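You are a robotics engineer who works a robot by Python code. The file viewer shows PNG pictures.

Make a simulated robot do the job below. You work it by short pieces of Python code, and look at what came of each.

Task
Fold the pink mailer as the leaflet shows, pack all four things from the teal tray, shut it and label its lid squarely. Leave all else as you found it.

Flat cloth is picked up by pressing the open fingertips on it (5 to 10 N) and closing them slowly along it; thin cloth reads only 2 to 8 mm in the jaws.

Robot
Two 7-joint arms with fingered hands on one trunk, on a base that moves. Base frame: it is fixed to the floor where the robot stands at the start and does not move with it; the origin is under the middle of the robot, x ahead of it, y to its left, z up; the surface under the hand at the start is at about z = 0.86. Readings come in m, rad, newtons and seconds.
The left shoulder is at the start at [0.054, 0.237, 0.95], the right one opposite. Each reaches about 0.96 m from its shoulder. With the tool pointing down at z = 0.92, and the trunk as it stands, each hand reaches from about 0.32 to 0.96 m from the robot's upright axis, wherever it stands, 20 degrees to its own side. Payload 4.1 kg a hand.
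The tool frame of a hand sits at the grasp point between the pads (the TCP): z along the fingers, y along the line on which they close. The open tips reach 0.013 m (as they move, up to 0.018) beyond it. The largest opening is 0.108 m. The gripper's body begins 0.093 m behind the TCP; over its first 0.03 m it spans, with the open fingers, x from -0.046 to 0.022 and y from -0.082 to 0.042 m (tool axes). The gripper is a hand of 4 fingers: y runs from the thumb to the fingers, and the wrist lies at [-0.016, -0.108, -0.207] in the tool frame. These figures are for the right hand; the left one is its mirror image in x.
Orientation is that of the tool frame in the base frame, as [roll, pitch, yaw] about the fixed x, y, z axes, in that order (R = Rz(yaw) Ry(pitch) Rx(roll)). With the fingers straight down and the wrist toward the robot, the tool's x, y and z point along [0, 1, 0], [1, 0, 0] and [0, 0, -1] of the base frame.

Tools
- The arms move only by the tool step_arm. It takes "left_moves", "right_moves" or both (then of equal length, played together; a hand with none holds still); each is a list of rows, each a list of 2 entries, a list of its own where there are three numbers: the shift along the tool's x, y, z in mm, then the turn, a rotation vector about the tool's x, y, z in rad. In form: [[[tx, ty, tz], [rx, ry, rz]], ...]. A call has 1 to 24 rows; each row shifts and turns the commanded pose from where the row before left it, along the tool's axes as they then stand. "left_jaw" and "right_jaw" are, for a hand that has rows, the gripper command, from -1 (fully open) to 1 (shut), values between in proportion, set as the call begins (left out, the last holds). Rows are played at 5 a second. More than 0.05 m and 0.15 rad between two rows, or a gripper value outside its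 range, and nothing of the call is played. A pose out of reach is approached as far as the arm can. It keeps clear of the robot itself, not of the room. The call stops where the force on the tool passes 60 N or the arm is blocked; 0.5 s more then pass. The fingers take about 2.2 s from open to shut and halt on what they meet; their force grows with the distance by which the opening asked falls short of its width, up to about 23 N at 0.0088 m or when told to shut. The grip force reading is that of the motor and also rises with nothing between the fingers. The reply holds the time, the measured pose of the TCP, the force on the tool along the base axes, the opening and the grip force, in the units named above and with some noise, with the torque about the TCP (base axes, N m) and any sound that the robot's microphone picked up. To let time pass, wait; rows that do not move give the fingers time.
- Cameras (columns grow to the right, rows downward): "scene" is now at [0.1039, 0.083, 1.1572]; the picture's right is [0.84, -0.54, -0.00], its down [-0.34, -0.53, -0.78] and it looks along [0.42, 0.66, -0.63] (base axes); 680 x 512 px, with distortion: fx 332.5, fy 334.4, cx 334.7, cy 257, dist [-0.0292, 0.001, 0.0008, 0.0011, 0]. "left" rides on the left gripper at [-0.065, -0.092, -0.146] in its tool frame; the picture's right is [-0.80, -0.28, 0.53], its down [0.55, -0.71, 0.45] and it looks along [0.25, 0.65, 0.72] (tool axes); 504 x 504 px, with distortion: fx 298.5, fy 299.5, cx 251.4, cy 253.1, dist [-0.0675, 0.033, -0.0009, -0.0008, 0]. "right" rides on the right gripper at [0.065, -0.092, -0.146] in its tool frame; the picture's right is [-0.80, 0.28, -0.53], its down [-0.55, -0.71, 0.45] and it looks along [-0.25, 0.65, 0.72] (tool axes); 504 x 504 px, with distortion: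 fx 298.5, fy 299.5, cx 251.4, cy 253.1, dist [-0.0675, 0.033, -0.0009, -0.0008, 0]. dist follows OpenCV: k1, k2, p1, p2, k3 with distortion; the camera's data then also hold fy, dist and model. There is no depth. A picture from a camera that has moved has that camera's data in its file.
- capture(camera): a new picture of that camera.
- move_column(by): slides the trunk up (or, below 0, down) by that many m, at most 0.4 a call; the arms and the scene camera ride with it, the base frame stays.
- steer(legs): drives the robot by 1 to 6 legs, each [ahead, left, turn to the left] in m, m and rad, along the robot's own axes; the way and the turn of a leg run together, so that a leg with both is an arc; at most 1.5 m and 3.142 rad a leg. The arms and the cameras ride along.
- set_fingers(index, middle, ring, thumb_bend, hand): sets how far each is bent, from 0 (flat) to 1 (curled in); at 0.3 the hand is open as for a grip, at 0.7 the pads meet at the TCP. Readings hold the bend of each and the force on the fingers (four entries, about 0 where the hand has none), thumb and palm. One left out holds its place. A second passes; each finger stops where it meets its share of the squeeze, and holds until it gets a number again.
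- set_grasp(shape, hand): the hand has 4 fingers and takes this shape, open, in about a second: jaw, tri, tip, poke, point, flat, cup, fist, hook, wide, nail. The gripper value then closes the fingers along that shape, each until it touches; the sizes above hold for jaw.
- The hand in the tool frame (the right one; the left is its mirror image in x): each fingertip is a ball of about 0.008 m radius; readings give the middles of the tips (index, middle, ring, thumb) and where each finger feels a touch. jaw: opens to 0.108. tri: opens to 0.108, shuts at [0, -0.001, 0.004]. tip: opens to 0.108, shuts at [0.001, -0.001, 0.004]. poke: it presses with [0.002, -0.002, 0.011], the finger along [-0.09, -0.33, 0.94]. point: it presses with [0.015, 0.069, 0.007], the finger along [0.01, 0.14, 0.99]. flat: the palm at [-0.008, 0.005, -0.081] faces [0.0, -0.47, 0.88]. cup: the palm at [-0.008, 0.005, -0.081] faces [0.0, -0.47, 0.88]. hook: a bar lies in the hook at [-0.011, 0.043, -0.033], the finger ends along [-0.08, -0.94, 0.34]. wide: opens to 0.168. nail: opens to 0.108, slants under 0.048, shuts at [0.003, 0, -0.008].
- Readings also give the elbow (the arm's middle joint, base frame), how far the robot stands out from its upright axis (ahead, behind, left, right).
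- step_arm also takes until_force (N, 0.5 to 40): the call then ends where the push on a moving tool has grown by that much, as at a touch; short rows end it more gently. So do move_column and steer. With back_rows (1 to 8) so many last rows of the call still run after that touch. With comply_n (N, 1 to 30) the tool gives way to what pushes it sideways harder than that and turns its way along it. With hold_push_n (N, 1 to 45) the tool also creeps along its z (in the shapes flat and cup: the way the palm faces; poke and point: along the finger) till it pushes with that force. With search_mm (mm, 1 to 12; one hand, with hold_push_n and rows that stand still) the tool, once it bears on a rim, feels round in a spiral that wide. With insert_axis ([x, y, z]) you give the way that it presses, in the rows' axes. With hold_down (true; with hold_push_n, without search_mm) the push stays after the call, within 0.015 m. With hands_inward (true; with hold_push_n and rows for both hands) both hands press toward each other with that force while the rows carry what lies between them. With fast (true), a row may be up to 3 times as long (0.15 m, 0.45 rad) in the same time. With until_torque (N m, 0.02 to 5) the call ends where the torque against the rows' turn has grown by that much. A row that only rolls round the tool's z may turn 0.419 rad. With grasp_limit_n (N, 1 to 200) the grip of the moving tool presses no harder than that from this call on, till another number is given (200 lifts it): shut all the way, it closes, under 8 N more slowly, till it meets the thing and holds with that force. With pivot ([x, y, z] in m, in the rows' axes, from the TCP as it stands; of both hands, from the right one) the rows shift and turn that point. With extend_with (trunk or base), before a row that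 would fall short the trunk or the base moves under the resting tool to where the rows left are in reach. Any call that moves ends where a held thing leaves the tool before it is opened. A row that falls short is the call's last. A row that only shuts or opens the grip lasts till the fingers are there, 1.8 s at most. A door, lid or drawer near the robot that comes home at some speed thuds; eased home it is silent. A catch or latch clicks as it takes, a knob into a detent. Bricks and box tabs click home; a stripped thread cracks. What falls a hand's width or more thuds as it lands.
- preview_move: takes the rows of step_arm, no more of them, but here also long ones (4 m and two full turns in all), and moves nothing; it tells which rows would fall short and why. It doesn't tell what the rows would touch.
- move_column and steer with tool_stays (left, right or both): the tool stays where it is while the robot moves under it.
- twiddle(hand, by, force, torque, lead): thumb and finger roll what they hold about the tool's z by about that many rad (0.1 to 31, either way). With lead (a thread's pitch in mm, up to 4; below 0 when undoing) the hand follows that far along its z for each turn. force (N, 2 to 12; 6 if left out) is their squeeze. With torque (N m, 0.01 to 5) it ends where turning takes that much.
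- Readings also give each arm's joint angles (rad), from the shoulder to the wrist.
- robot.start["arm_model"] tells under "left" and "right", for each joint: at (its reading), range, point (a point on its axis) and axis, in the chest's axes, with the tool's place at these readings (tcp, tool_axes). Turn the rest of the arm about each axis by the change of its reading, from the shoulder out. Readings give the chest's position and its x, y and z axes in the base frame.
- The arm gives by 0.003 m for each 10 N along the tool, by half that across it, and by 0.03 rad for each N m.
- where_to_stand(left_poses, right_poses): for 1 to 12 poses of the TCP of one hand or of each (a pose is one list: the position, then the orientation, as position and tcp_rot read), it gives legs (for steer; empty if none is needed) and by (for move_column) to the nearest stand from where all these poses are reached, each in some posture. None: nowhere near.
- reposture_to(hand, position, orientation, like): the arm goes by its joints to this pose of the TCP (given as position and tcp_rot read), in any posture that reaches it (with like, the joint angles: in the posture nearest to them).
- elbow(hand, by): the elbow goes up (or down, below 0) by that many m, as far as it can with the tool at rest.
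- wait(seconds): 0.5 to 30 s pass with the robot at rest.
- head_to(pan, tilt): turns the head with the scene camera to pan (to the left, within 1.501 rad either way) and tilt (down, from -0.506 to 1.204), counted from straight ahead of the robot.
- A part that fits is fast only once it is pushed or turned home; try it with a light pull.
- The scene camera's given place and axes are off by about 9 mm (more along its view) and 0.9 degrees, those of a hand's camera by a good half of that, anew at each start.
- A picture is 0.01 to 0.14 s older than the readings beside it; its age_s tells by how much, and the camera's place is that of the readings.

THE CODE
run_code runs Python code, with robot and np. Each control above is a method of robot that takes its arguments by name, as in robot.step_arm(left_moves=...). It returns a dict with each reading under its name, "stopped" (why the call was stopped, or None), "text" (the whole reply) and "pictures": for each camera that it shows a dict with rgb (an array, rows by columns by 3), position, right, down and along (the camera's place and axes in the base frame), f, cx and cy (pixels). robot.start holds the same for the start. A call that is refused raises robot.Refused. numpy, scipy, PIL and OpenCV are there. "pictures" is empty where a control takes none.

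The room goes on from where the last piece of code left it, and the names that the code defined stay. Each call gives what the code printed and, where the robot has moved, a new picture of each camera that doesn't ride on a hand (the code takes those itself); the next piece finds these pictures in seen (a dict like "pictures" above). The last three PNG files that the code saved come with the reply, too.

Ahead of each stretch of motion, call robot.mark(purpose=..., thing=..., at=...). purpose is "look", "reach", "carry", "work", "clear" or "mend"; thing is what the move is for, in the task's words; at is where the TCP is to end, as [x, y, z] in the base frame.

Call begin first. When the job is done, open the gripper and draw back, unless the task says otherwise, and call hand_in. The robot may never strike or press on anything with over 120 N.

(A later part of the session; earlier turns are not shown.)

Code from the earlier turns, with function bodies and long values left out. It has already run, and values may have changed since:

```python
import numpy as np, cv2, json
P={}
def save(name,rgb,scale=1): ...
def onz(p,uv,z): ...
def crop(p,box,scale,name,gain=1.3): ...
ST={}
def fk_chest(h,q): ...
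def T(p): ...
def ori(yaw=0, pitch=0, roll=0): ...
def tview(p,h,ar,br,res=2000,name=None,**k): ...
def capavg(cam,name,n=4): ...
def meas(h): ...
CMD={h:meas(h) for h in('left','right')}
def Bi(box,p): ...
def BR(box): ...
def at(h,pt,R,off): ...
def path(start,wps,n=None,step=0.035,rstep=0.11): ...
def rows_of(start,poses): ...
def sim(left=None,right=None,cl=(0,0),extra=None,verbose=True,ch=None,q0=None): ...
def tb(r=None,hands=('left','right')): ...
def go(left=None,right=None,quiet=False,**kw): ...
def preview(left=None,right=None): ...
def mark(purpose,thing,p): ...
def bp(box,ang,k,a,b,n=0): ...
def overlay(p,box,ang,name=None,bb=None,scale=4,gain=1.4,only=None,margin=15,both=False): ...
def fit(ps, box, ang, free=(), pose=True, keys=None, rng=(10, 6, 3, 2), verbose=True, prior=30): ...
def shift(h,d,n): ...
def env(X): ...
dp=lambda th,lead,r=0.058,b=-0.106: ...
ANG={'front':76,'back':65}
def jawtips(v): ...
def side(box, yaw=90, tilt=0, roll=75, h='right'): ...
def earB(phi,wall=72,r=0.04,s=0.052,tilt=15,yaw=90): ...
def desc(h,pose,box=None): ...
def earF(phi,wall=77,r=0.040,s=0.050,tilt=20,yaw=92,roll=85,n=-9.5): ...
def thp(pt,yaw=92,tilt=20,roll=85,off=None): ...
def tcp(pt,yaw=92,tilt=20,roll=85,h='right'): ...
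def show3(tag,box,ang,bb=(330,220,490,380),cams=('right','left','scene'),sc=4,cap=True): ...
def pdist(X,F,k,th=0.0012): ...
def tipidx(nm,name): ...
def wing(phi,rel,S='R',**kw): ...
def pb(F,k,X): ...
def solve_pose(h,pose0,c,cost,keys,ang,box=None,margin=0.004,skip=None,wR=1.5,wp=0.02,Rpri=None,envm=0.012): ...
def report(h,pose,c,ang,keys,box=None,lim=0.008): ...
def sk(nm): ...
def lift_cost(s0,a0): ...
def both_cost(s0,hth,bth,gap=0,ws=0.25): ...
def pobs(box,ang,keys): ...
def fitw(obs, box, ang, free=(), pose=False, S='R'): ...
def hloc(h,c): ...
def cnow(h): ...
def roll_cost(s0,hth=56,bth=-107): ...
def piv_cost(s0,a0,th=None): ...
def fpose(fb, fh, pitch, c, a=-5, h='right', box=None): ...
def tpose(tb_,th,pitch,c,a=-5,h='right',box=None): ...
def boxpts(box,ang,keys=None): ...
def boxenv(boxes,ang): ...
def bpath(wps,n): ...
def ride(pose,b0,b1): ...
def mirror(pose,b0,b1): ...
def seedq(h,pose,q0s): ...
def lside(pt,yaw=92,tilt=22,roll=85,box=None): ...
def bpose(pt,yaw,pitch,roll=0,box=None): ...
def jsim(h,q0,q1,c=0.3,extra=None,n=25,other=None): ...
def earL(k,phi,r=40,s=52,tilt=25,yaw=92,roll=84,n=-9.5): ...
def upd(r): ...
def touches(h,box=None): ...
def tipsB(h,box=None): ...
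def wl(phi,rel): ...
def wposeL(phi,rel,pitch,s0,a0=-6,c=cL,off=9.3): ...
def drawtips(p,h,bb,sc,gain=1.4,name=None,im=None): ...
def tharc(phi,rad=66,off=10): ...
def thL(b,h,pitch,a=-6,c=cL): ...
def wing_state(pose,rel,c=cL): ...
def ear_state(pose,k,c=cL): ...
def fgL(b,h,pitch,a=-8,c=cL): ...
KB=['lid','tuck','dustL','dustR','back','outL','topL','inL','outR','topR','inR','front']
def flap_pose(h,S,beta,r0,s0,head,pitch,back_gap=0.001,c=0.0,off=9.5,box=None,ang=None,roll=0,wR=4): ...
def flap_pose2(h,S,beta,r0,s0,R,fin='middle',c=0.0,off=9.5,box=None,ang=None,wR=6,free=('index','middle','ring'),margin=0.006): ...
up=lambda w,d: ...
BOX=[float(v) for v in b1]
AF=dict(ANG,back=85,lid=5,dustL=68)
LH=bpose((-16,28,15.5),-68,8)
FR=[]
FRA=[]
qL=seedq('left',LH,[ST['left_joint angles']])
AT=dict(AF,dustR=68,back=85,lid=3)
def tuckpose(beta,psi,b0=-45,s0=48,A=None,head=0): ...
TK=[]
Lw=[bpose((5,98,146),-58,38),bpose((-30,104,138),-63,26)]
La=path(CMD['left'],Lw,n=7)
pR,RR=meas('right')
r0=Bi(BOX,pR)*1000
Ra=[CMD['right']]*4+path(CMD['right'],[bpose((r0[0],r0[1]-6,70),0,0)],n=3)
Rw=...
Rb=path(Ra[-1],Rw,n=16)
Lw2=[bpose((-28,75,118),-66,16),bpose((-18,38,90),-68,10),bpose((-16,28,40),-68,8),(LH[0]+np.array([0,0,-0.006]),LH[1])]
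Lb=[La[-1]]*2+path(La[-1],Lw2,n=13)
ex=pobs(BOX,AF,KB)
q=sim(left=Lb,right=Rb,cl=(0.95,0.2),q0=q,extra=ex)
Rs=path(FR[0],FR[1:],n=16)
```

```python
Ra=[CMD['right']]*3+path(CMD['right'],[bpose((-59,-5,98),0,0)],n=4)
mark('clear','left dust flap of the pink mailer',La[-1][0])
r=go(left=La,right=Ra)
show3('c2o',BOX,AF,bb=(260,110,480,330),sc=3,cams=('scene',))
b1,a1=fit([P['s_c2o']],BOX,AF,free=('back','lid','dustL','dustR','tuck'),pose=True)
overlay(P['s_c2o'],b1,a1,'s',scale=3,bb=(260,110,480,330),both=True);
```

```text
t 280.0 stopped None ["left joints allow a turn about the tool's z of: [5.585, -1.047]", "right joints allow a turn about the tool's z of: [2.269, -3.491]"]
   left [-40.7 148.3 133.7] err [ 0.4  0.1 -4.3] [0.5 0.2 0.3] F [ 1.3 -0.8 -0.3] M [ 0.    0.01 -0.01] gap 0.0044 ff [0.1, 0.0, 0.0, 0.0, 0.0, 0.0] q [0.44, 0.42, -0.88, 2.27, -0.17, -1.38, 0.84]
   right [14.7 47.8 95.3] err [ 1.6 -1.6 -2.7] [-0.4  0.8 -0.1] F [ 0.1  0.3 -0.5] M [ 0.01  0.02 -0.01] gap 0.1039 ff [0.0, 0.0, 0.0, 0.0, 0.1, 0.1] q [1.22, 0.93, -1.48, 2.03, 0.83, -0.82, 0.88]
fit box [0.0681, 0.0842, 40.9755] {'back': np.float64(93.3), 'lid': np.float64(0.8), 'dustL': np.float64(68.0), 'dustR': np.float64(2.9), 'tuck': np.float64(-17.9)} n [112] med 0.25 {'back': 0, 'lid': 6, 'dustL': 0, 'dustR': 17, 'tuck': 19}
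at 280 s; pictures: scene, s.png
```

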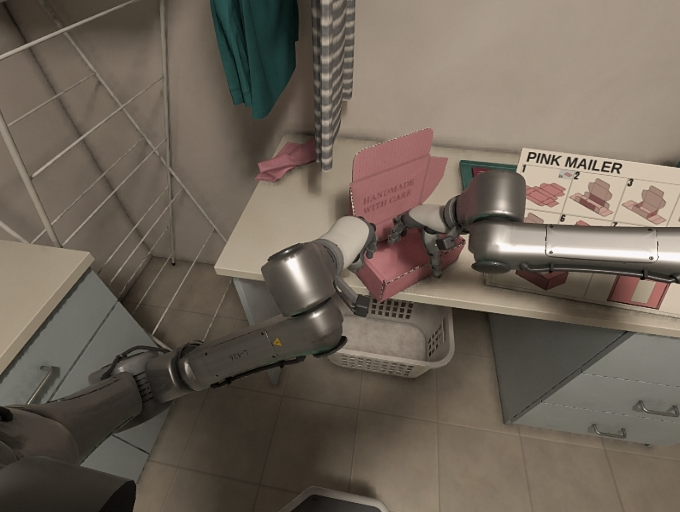

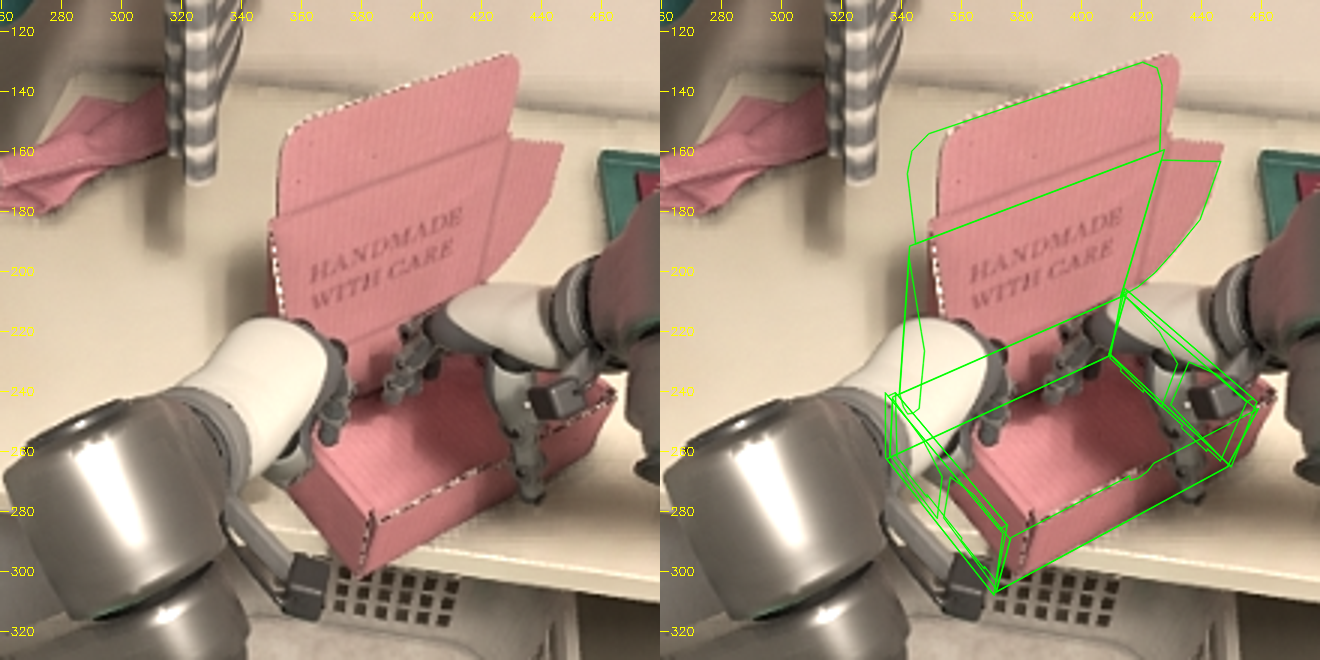

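```python
obs=[('s_c2o','base',(-74.5,116.5),(379.5,301.5)),('s_c2o','front',(-148.5,113.5),(384,282)),('s_c2o','front',(-148.5,-113.5),(463.5,240.5)),('s_c2o','lid',(293,107.5),(349.5,182.5)),('s_c2o','lid',(293,-107.5),(429,154)),('s_c2o','dustR',(263,-171),(446.5,157.5))]
b1,a1=fitw(obs,[0.09,0.07,39],AF,free=('lid',),pose=True)
capavg('left','l_c2o'); capavg('right','r_c2o')
b1,a1=fit([P['s_c2o'],P['r_c2o']],b1,a1,free=('front','back','lid','dustL','dustR','tuck'),pose=True)
overlay(P['s_c2o'],b1,a1,'s',scale=3,bb=(260,110,480,330),both=True); overlay(P['l_c2o'],b1,a1,'l',scale=2,bb=(0,0,504,504)); overlay(P['r_c2o'],b1,a1,'r',scale=2,bb=(0,0,504,504));
```

```text
fitw [0.0867, 0.0703, 41.6138] {'front': 85.0, 'back': 85.0, 'ebR': 90.0, 'efR': 90.0, 'outR': 90.0, 'topR': 90.0, 'inR': 90.0, 'ebL': 90.0, 'efL': 90.0, 'outL': 90.0, 'topL': 90.0, 'inL': 90.0, 'lid': 9.3, 'dustL': 68.0} res [-1.4, -0.2, 0.6, 0.4, 0.8, -0.5, -1.3, 1.6, 1.0, -1.1, 0.4, -1.3]
fit box [0.0831, 0.0653, 41.0603] {'front': np.float64(84.9), 'back': np.float64(90.1), 'lid': np.float64(-0.9), 'dustL': np.float64(69.1), 'dustR': np.float64(-2.9), 'tuck': np.float64(3.4)} n [210, 155] med 0.36 {'front': 88, 'back': 1, 'lid': 20, 'dustL': 12, 'dustR': 24, 'tuck': 33}
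at 280 s; pictures: s.png, l.png, r.png
```

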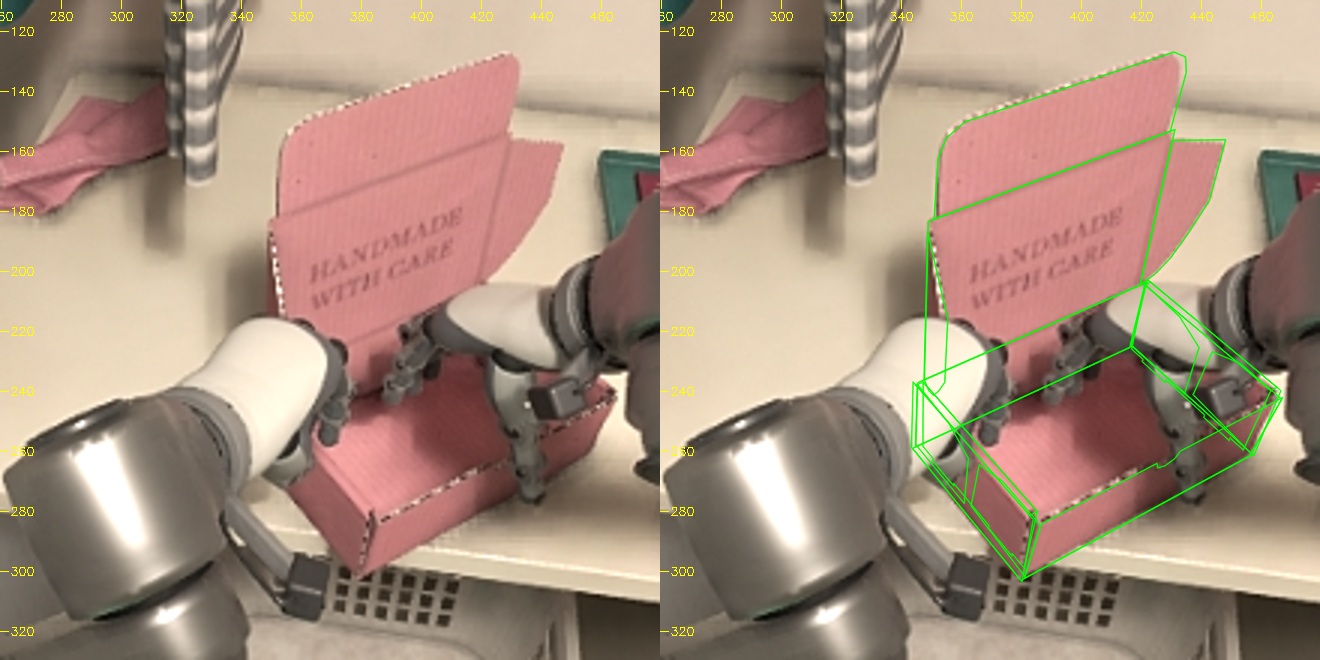

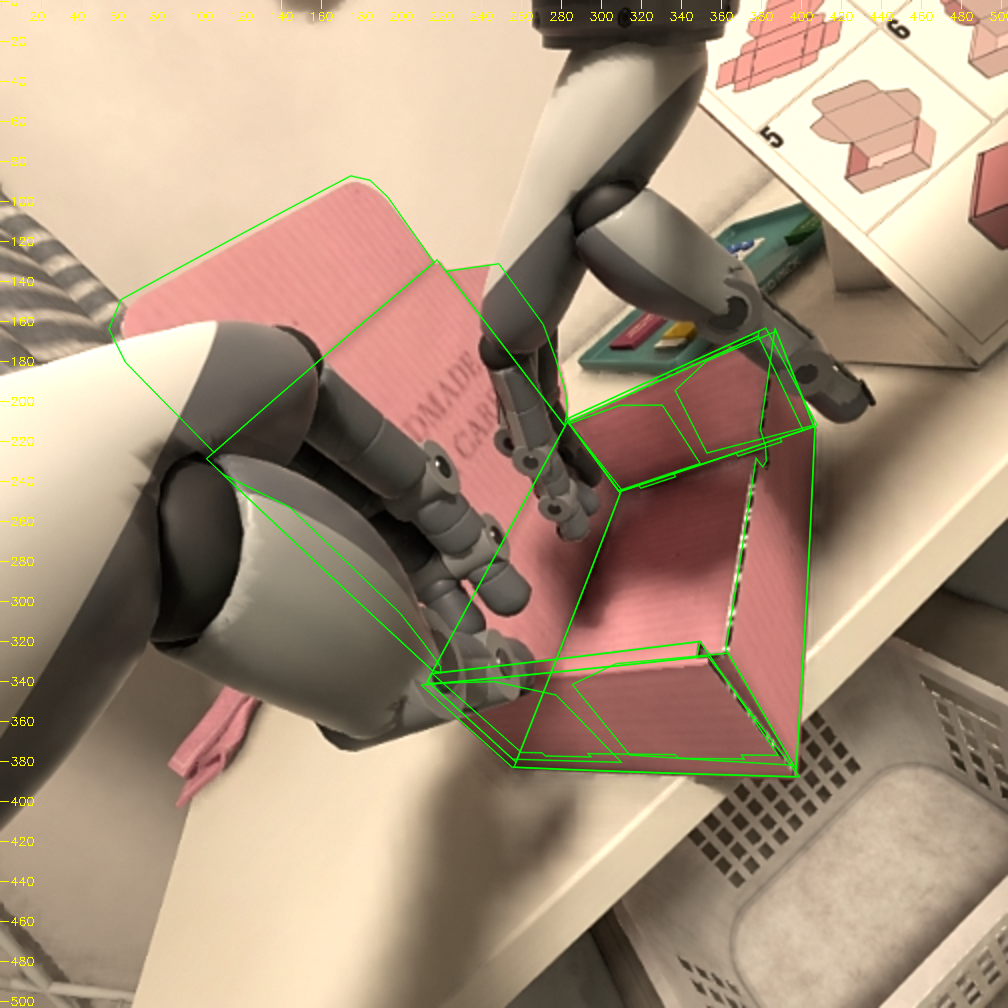

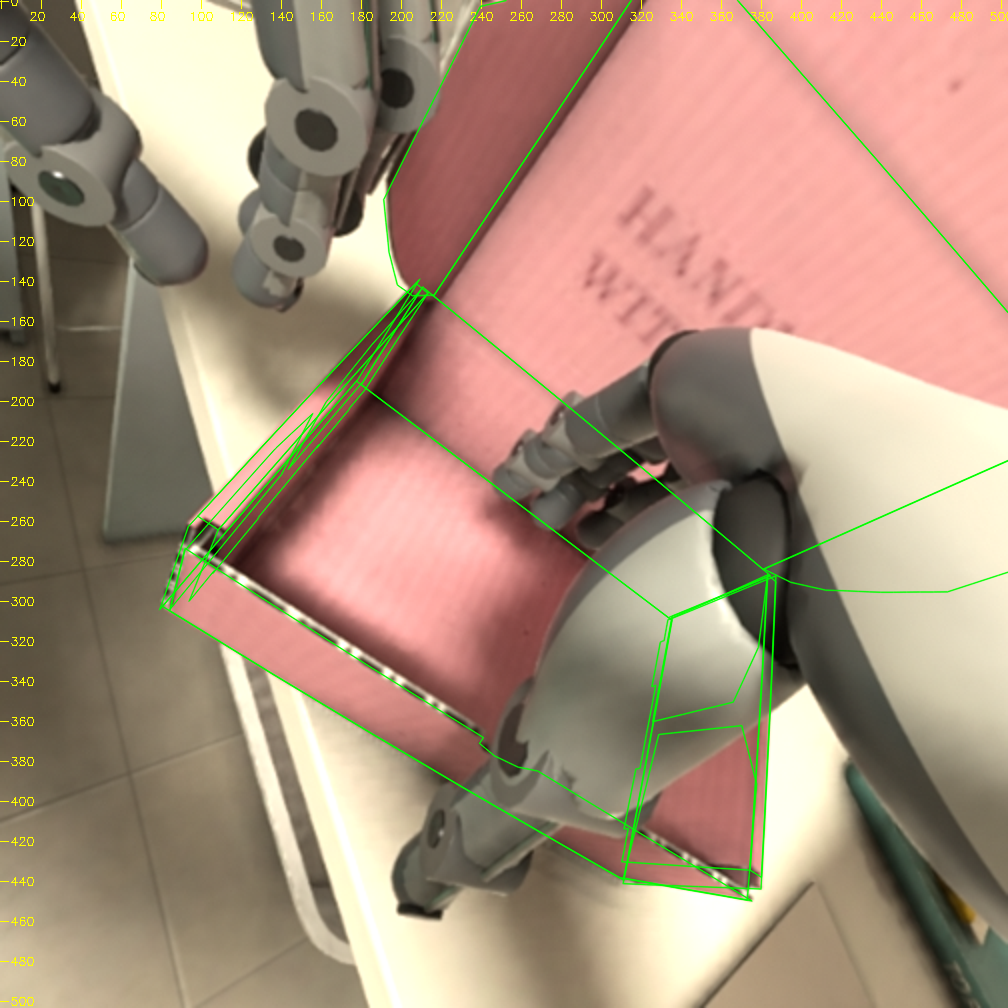

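```python
BOX=[float(v) for v in b1]; ANG.update(front=85,back=88,lid=2,dustL=70)
p=P['s_c2o']; print(T(p['position']))
for z in (0.25,0.32):
    print(z,[np.round(T(onz(p,uv,z)),3).tolist() for uv in ((312,345),(330,358),(430,376),(452,360),(452,310))])
print(list(P.keys()))
save('a',P['r2']['rgb']); save('b',P['l10']['rgb'])
print(T(P['r2']['position']),T(P['l10']['position']))
```

```text
[-0.46756869  0.12975054  0.61479561]
0.25 [[[0.121, 0.328, -0.611]], [[0.08, 0.247, -0.611]], [[0.074, -0.135, -0.611]], [[0.152, -0.22, -0.611]], [[0.383, -0.233, -0.611]]]
0.32 [[[0.088, 0.317, -0.541]], [[0.049, 0.241, -0.541]], [[0.043, -0.12, -0.541]], [[0.116, -0.2, -0.541]], [[0.334, -0.212, -0.541]]]
['s0', 'l0', 'r0', 's1', 's2', 's3', 's4', 's5', 's6', 'r1', 's7', 's8', 'r2', 'l1', 'r3', 's9', 'l2', 'r4', 's10', 's11', 'l3', 'r5', 's12', 'l4', 'r6', 'l5', 's13', 's14', 'r7', 's15', 'r8', 's16', 'r9', 'l9', 's17', 'r10', 'l10', 's18', 'r11', 'l11', 'l12', 's19', 'r12', 'l13', 's20', 'r13', 'l14', 's21', 'l15', 's22', 'l16', 's23', 's24', 's25', 's26', 'l17', 's27', 'l18', 's_now', 's_e1', 'r_e1', 'l_e1', 'r_e2', 'l_e2', 's_e2', 'r_w1', 'l_w1', 's_w1', 'r_w2', 'l_w2', 's_w2', 'l_w3', 'r_w4', 'l_w4', 's_w4', 'r_w5', 'l_w5', 's_w5', 'r_w6', 'l_w6', 's_w6', 'l_w7', 'r_w7', 'l_w8', 'r_w8', 'l_w9', 'r_w9', 'l_w10', 'r_w10', 'l_w11', 's_w11', 'r_w11', 'r_m1', 'l_m1', 's_m1', 'l_m2', 'l_m3', 'r_m4', 's_m4', 'l_m4', 'r_m5', 's_m5', 'l_m5', 'l_m5b', 's_m6', 'r_m6', 'r_e3', 's_e3', 'l_e3', 'r_e4', 'r_e5', 's_e5', 'r_w12', 's_w12', 'l_w12', 's_w12b', 'r_w13', 's_w13', 'r_w14', 's_w14', 'r_w15', 's_w15', 'r_w16', 's_w16', 'r_w17', 's_w17', 'r_w18', 's_w18', 'r_c2a', 'l_c2a', 's_c2a', 'r_c2b', 'l_c2b', 's_c2b', 'r_c2c', 'l_c2c', 's_c2c', 'r_c2d', 'l_c2d', 's_c2d', 'r_c2e', 'l_c2e', 's_c2e',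 'r_c2f', 'l_c2f', 's_c2f', 'r_c2g', 's_c2g', 'r_c2h', 'r_c2i', 'l_c2j', 'r_c2j', 's_c2j', 'r_c2k', 'l_c2l', 's_c2l', 'l_c2m', 'r_c2m', 's_c2m', 'l_c2n', 'r_c2n', 's_c2n', 's_c2o', 'l_c2o', 'r_c2o']
[0.0134294  0.19970149 0.68237587] [-0.05975338  0.3164201   0.17172869]
at 280 s; pictures: a.png, b.png
```

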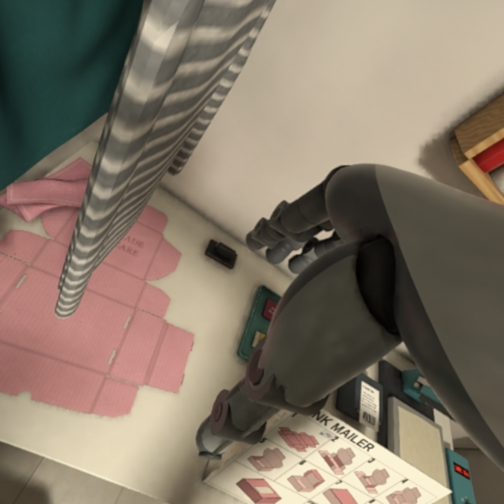

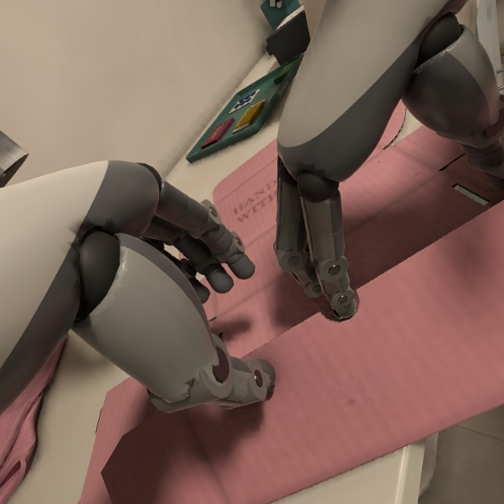

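```python
print([np.round(T(onz(P['s_c2o'],(340,487),z)),3).tolist() for z in (0.2,0.3,0.4)])
ims=[]
for k in ('s_c2m','l10','l_c2m','r2'):
    im=tview(P[k],0.008,(0.2,0.64),(-0.75,-0.05),res=1100); ims.append(im); print(k,im.shape,np.round(T(P[k]['position']),3))
save('a',np.vstack([np.hstack(ims[:2]),np.hstack(ims[2:])]))
crop(P['r2'],(330,340,470,480),7,'b',gain=1.5);
```

```text
[[[-0.322, 0.142, -0.661]], [[-0.333, 0.141, -0.561]], [[-0.344, 0.14, -0.461]]]
s_c2m (484, 770, 3) [-0.47   0.131  0.613]
l10 (484, 770, 3) [-0.06   0.316  0.172]
l_c2m (484, 770, 3) [-0.182  0.244  0.2  ]
r2 (484, 770, 3) [0.013 0.2   0.682]
at 280 s; pictures: a.png, b.png
```

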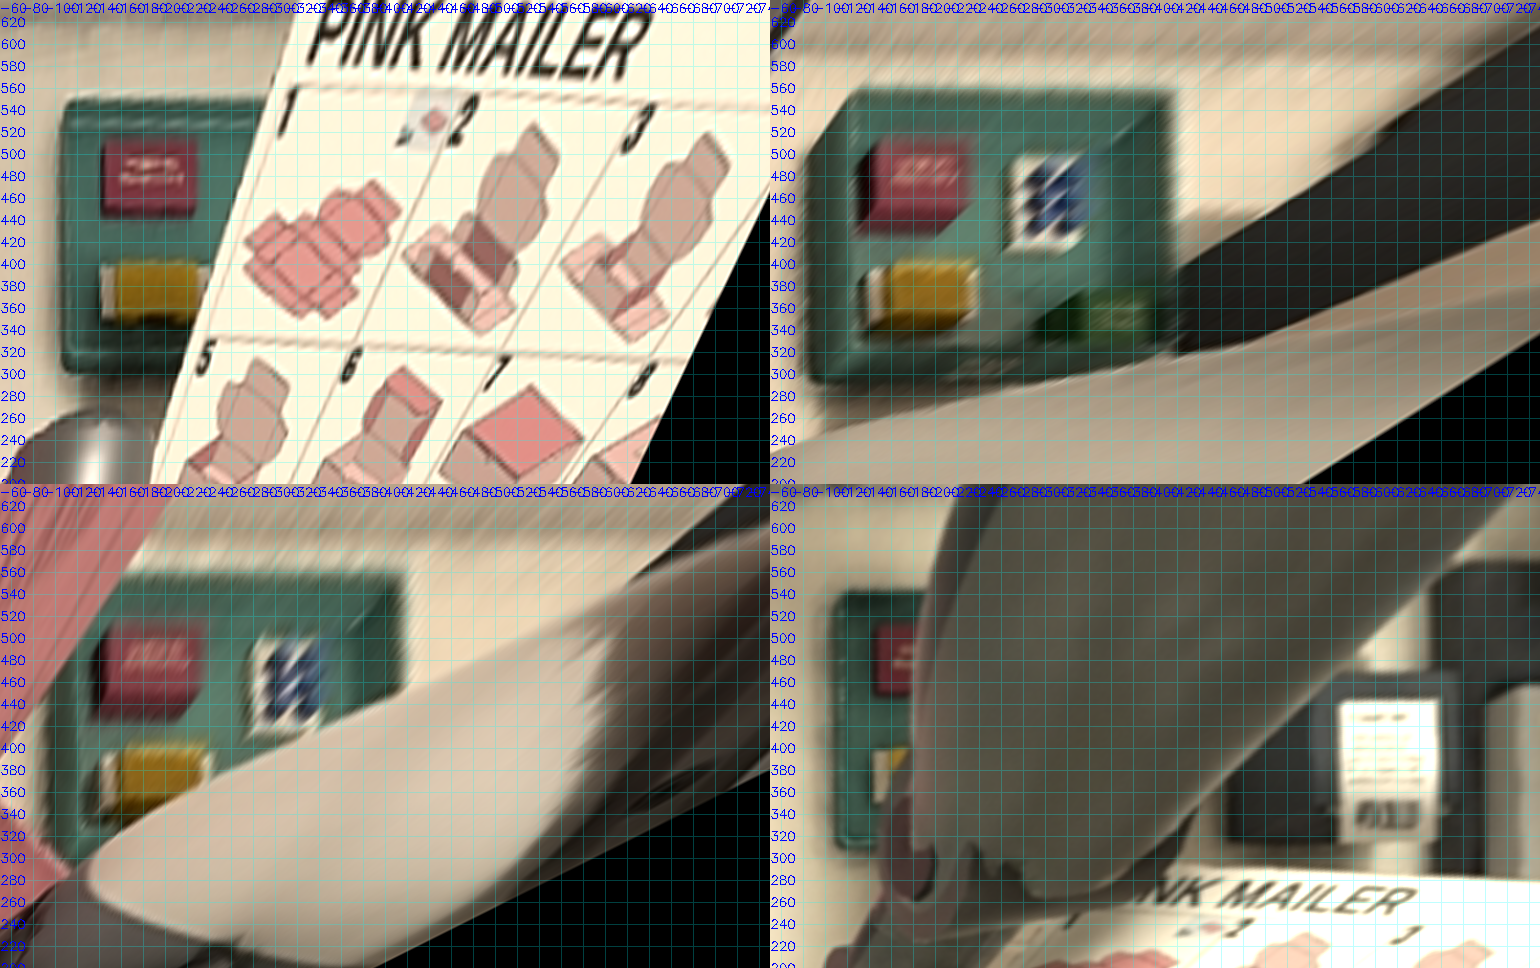

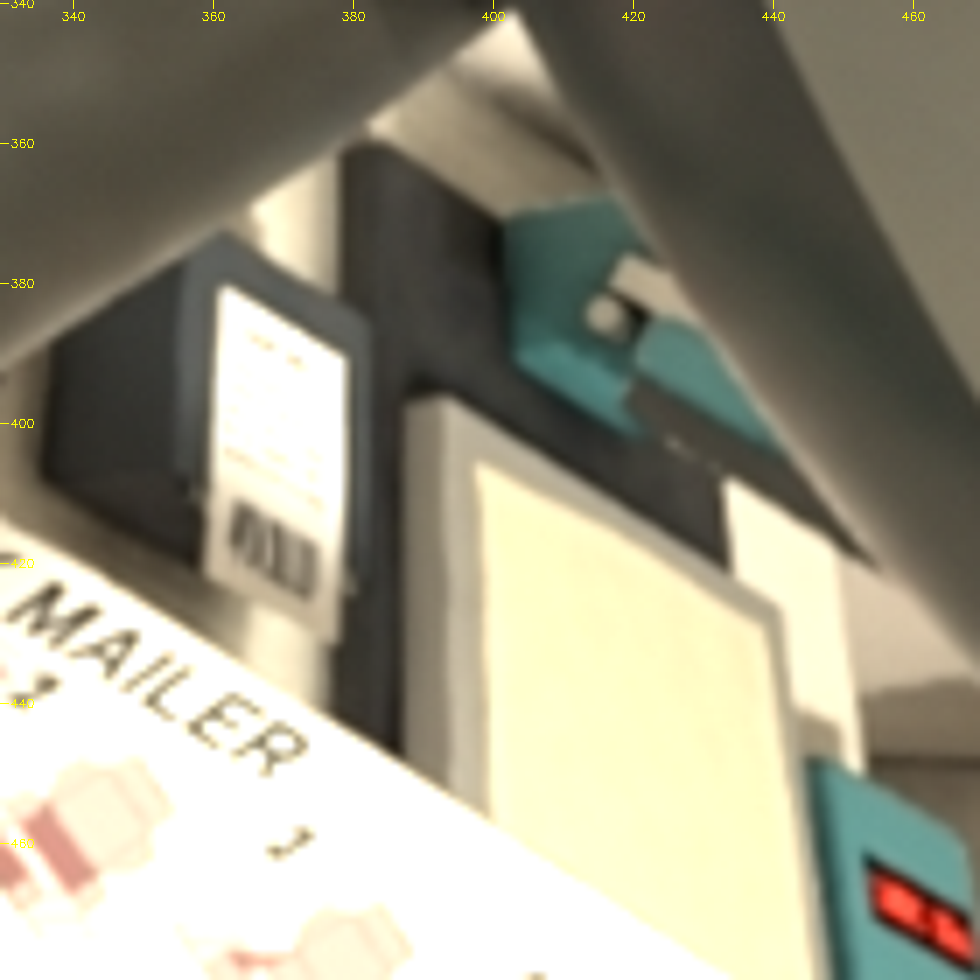

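```python
AF=dict(ANG); LH=bpose((-16,28,15.5),-68,8); cR=0.78
FR=[];FRA=[]
for beta,r0,s0,head,pitch,roll,dl in ((-14,54,48,-16,9,0,(88,2)),(0,54,48,-17,10,0,(88,3)),(28,55,46,-19,13,2,(89,8)),(55,58,46,-21,15,5,(89,11)),(82,64,45,-23,16,8,(89,10)),(108,72,45,-25,16,11,(88,7)),(128,76,45,-27,16,14,(87,4)),(146,78,45,-28,16,16,(85,1))):
    w,A=flap_pose2('right','R',beta,r0,s0,BR(BOX)@ori(head,pitch,roll),fin='index',c=cR,free=('index','middle'),ang=dict(AF,back=dl[0],lid=dl[1]),wR=25,margin=0.004); FR.append(w); FRA.append(A)
    print(beta,report('right',w,cR,A,KB,lim=0.009))
print(desc('right',CMD['right']),desc('left',CMD['left']))
f0=Bi(BOX,FR[0][0])*1000
Rw=[bpose((-58,-20,140),0,2),bpose((-30,-110,205),-8,6),bpose((30,-158,232),-14,9),bpose((f0[0]-6,f0[1],216),-16,8),bpose((f0[0]-3,f0[1],172),-16,8),FR[0]]
Rb=path(CMD['right'],Rw,n=16)
Lw2=[bpose((-30,90,118),-64,18),bpose((-20,42,92),-68,10),bpose((-16,28,40),-68,8),(LH[0]+np.array([0,0,-0.006]),LH[1])]
Lb=[CMD['left']]*2+path(CMD['left'],Lw2,n=13)
ex=pobs(BOX,AF,KB)
q=sim(left=Lb,right=Rb,cl=(0.95,cR),extra=ex)
Rs=path(FR[0],FR[1:],n=16)
q=sim(left=[Lb[-1]],right=Rs,cl=(0.95,cR),q0=q)
preview(left=Lb+[Lb[-1]]*17,right=Rb+Rs)
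```

```text
-14 p [  77.3 -157.6  129.7] z [ 0.14  0.02 -0.99] y [ 0.97 -0.19  0.13] th [  58. -155.  124.] ix [  99. -152.  129.] | dustR/index 0, dustR/middle -4
0 p [  64.1 -159.   129.4] z [ 0.17 -0.03 -0.98] y [ 0.95 -0.26  0.17] th [  45. -155.  123.] ix [  86. -156.  129.] | dustR/index -0, dustR/middle -3
28 p [  34.1 -154.5  127.1] z [ 0.22 -0.04 -0.97] y [ 0.92 -0.32  0.22] th [  15. -149.  120.] ix [  56. -153.  128.] | dustR/index -0, dustR/middle 3
55 p [  12.1 -142.8  124.5] z [ 0.27 -0.01 -0.96] y [ 0.89 -0.37  0.26] th [  -6. -137.  116.] ix [  34. -142.  127.] | dustR/index -0
82 p [   1.3 -123.4  128.6] z [ 0.31  0.02 -0.95] y [ 0.87 -0.41  0.27] th [ -16. -116.  120.] ix [  23. -123.  131.] | dustR/index -0
108 p [   3.5 -101.9  139.4] z [ 0.33  0.05 -0.94] y [ 0.85 -0.45  0.27] th [-14. -94. 131.] ix [  25. -103.  143.] | dustR/index -0
128 p [ 14.1 -85.6 146.5] z [ 0.35  0.08 -0.93] y [ 0.83 -0.5   0.27] th [ -2. -77. 138.] ix [ 36. -87. 150.] | dustR/index -0
146 p [ 31.9 -73.4 150.8] z [ 0.37  0.1  -0.92] y [ 0.81 -0.52  0.26] th [ 16. -64. 142.] ix [ 53. -76. 155.] | dustR/index -0
p [-63.2  33.9  98. ] z [-0. -0. -1.] y [ 1.    0.05 -0.  ] p [-39.2 144.1 138. ] z [ 0.22 -0.38 -0.9 ] y [ 0.44 -0.78  0.44]
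  n 16 joint margin {'left': (np.float64(0.25), 0), 'right': (np.float64(0.48), 0)} {'left': [0.68, 0.3, -0.94, 1.67, 0.22, -1.15, 0.75], 'right': [1.32, 0.71, -1.4, 1.25, 1.26, -0.6, 0.45]}
   l:table -4@14 thumb | l:dustL 10@2 ring | l:outL 29@5 thumb | l:topL 28@5 thumb | l:inL 28@5 thumb | l:front 33@14 thumb | r:leaflet 32@15 wrist | r:lid 30@15 palm | r:tuck 30@13 palm | r:dustR 4@12 middle | r:front 19@0 thumb
  n 16 joint margin {'left': (np.float64(0.7), 0), 'right': (np.float64(0.74), 12)} {'left': [0.7, 0.33, -0.98, 1.68, 0.23, -1.14, 0.8], 'right': [1.0, 0.8, -1.12, 1.75, 0.5, -0.83, 1.32]}
   l:table -4@0 thumb | r:leaflet 33@0 wrist
every row is in reach
left fingertips at the last pose, as now bent (base frame): [[0.279, 0.184, 0.864], [0.279, 0.202, 0.864], [0.281, 0.219, 0.868], [0.257, 0.194, 0.861]]
right fingertips at the last pose, as now bent (base frame): [[0.43, 0.228, 1.024], [0.441, 0.213, 1.018], [0.451, 0.198, 1.018], [0.338, 0.154, 0.99]]
at 280 s; pictures: scene
```

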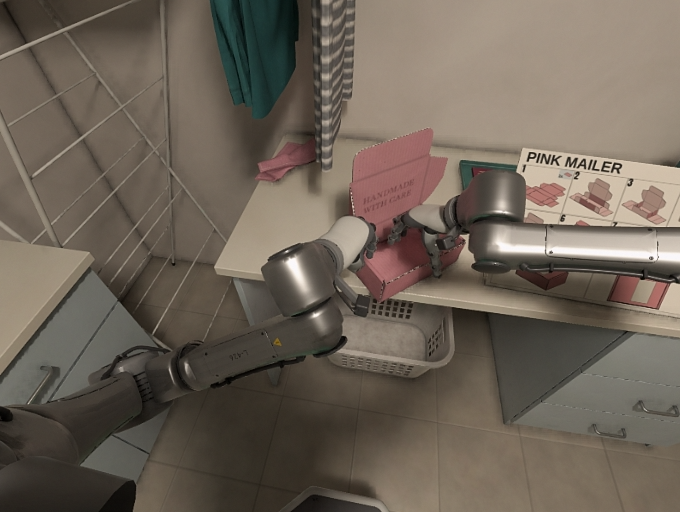

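```python
mark('reach','right dust flap of the pink mailer',FR[0][0])
r=go(left=Lb,right=Rb,right_jaw=0.1)
show3('c2p',BOX,AF,bb=(300,110,520,330),sc=3,cams=('left','right','scene'))
print(np.round(tipsB('right',BOX),0),touches('right',BOX),touches('left',BOX))
```

```text
t 284.4 stopped None ["left joints allow a turn about the tool's z of: [2.618, -1.222]", "right joints allow a turn about the tool's z of: [1.745, 0.0]"]
   left [49.1 77.3 17.3] err [-3.5  1.4  7.8] [ 0.4  0.3 -0.2] F [-4.4  3.1 24.8] M [ 0.05  0.37 -0.05] gap 0.0054 ff [0.0, 0.1, 0.1, 0.1, 24.9, 0.1] q [0.66, 0.27, -0.9, 1.69, 0.22, -1.2, 0.7]
   right [247.   -2.7 126.7] err [ 2.2  0.  -3. ] [-0.3  0.6 -0. ] F [ 0.7  0.4 -0.4] M [-0.03  0.03  0.  ] gap 0.0496 ff [0.0, 0.0, 0.1, 0.0, 0.0, 0.0] q [1.34, 0.7, -1.43, 1.23, 1.3, -0.6, 0.43]
[[ 112. -157.  127.]
 [ 109. -174.  126.]
 [ 106. -193.  129.]
 [  47. -156.  119.]] [] [None, None, None, [-26.8, 39.7, 2.7]]
at 284 s; pictures: scene, l.png, r.png, s.png
```

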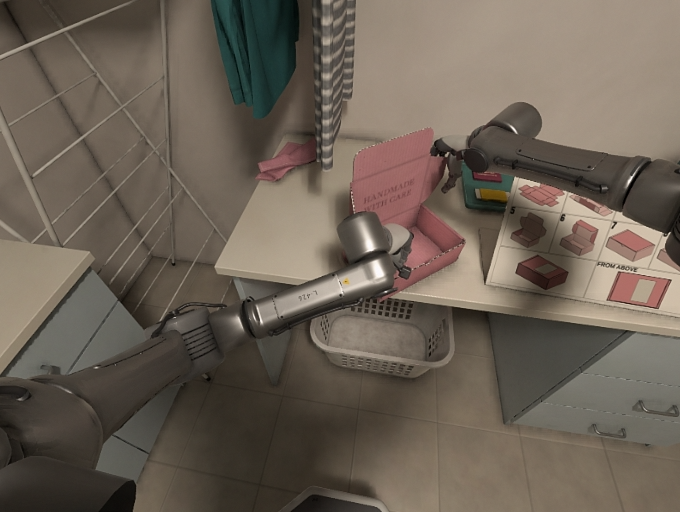

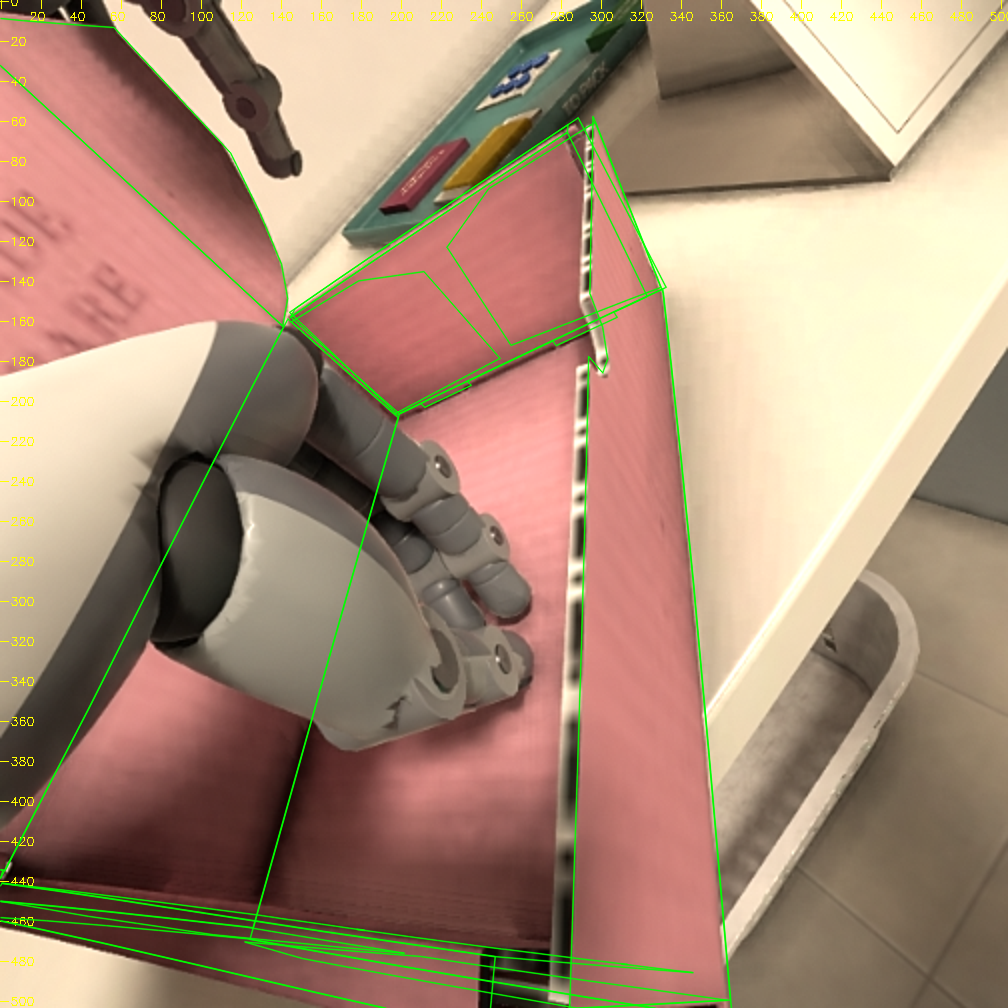

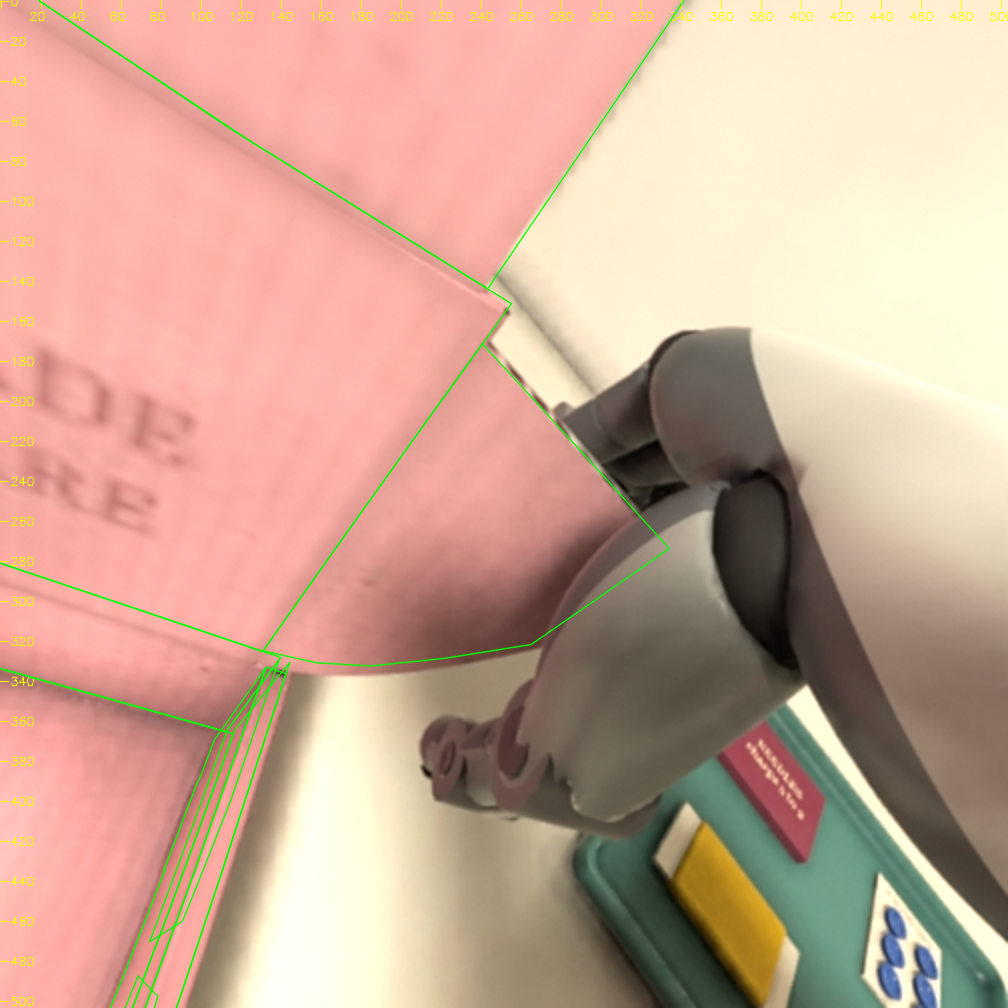

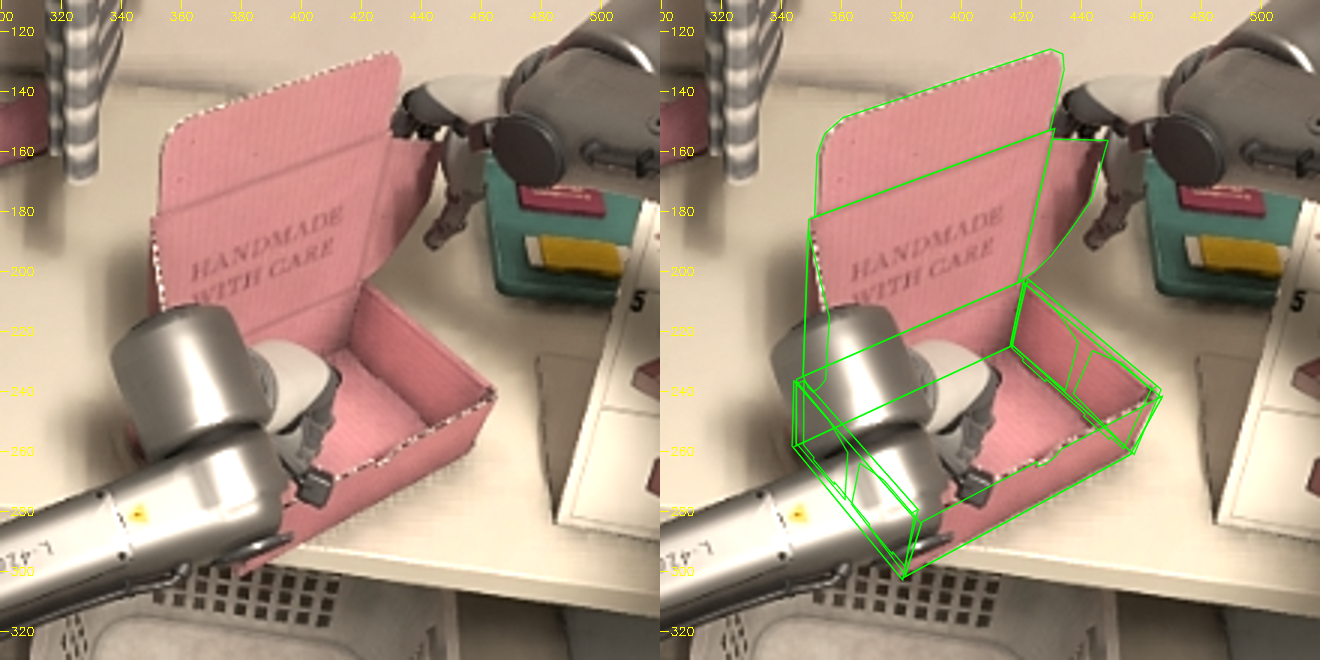

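```python
mark('work','right dust flap of the pink mailer',FR[-1][0])
Rs=path(CMD['right'],[up(w,0.004) for w in FR[1:5]],n=9)
r=go(right=Rs,right_jaw=0.56)
print(np.round(tipsB('right',BOX),0),touches('right',BOX)); tb(None,('left',))
A=dict(ANG,dustR=80,back=89,lid=10); show3('c2q',BOX,A,bb=(300,110,520,330),sc=3,cams=('left','right','scene'))
```

```text
t 286.8 stopped None ["right joints allow a turn about the tool's z of: [2.618, -0.524]"]
   right [166.7 -27.7 131.4] err [ 1.7 -0.9 -1.2] [-0.4  0.4 -0.2] F [ 2.  -0.8 -1. ] M [-0.02  0.01 -0.02] gap 0.0247 ff [2.2, 0.0, 0.0, 0.1, 0.1, 0.0] q [1.07, 0.92, -1.26, 1.71, 0.56, -0.69, 1.2]
[[  27. -126.  134.]
 [  14. -142.  132.]
 [   9. -159.  132.]
 [ -16. -118.  122.]] [[25.0, -119.7, 133.5], None, None, None]
   left [50.6 76.2 17. ] err [-2.   0.3  7.5] [ 0.4  0.3 -0.2] F [-0.3  2.  24.5] M [ 0.08  0.36 -0.05] gap 0.0049 ff [0.0, 0.0, 0.0, 0.0, 25.3, 0.1] q [0.66, 0.27, -0.9, 1.69, 0.22, -1.2, 0.7]
at 287 s; pictures: scene, l.png, r.png, s.png
```

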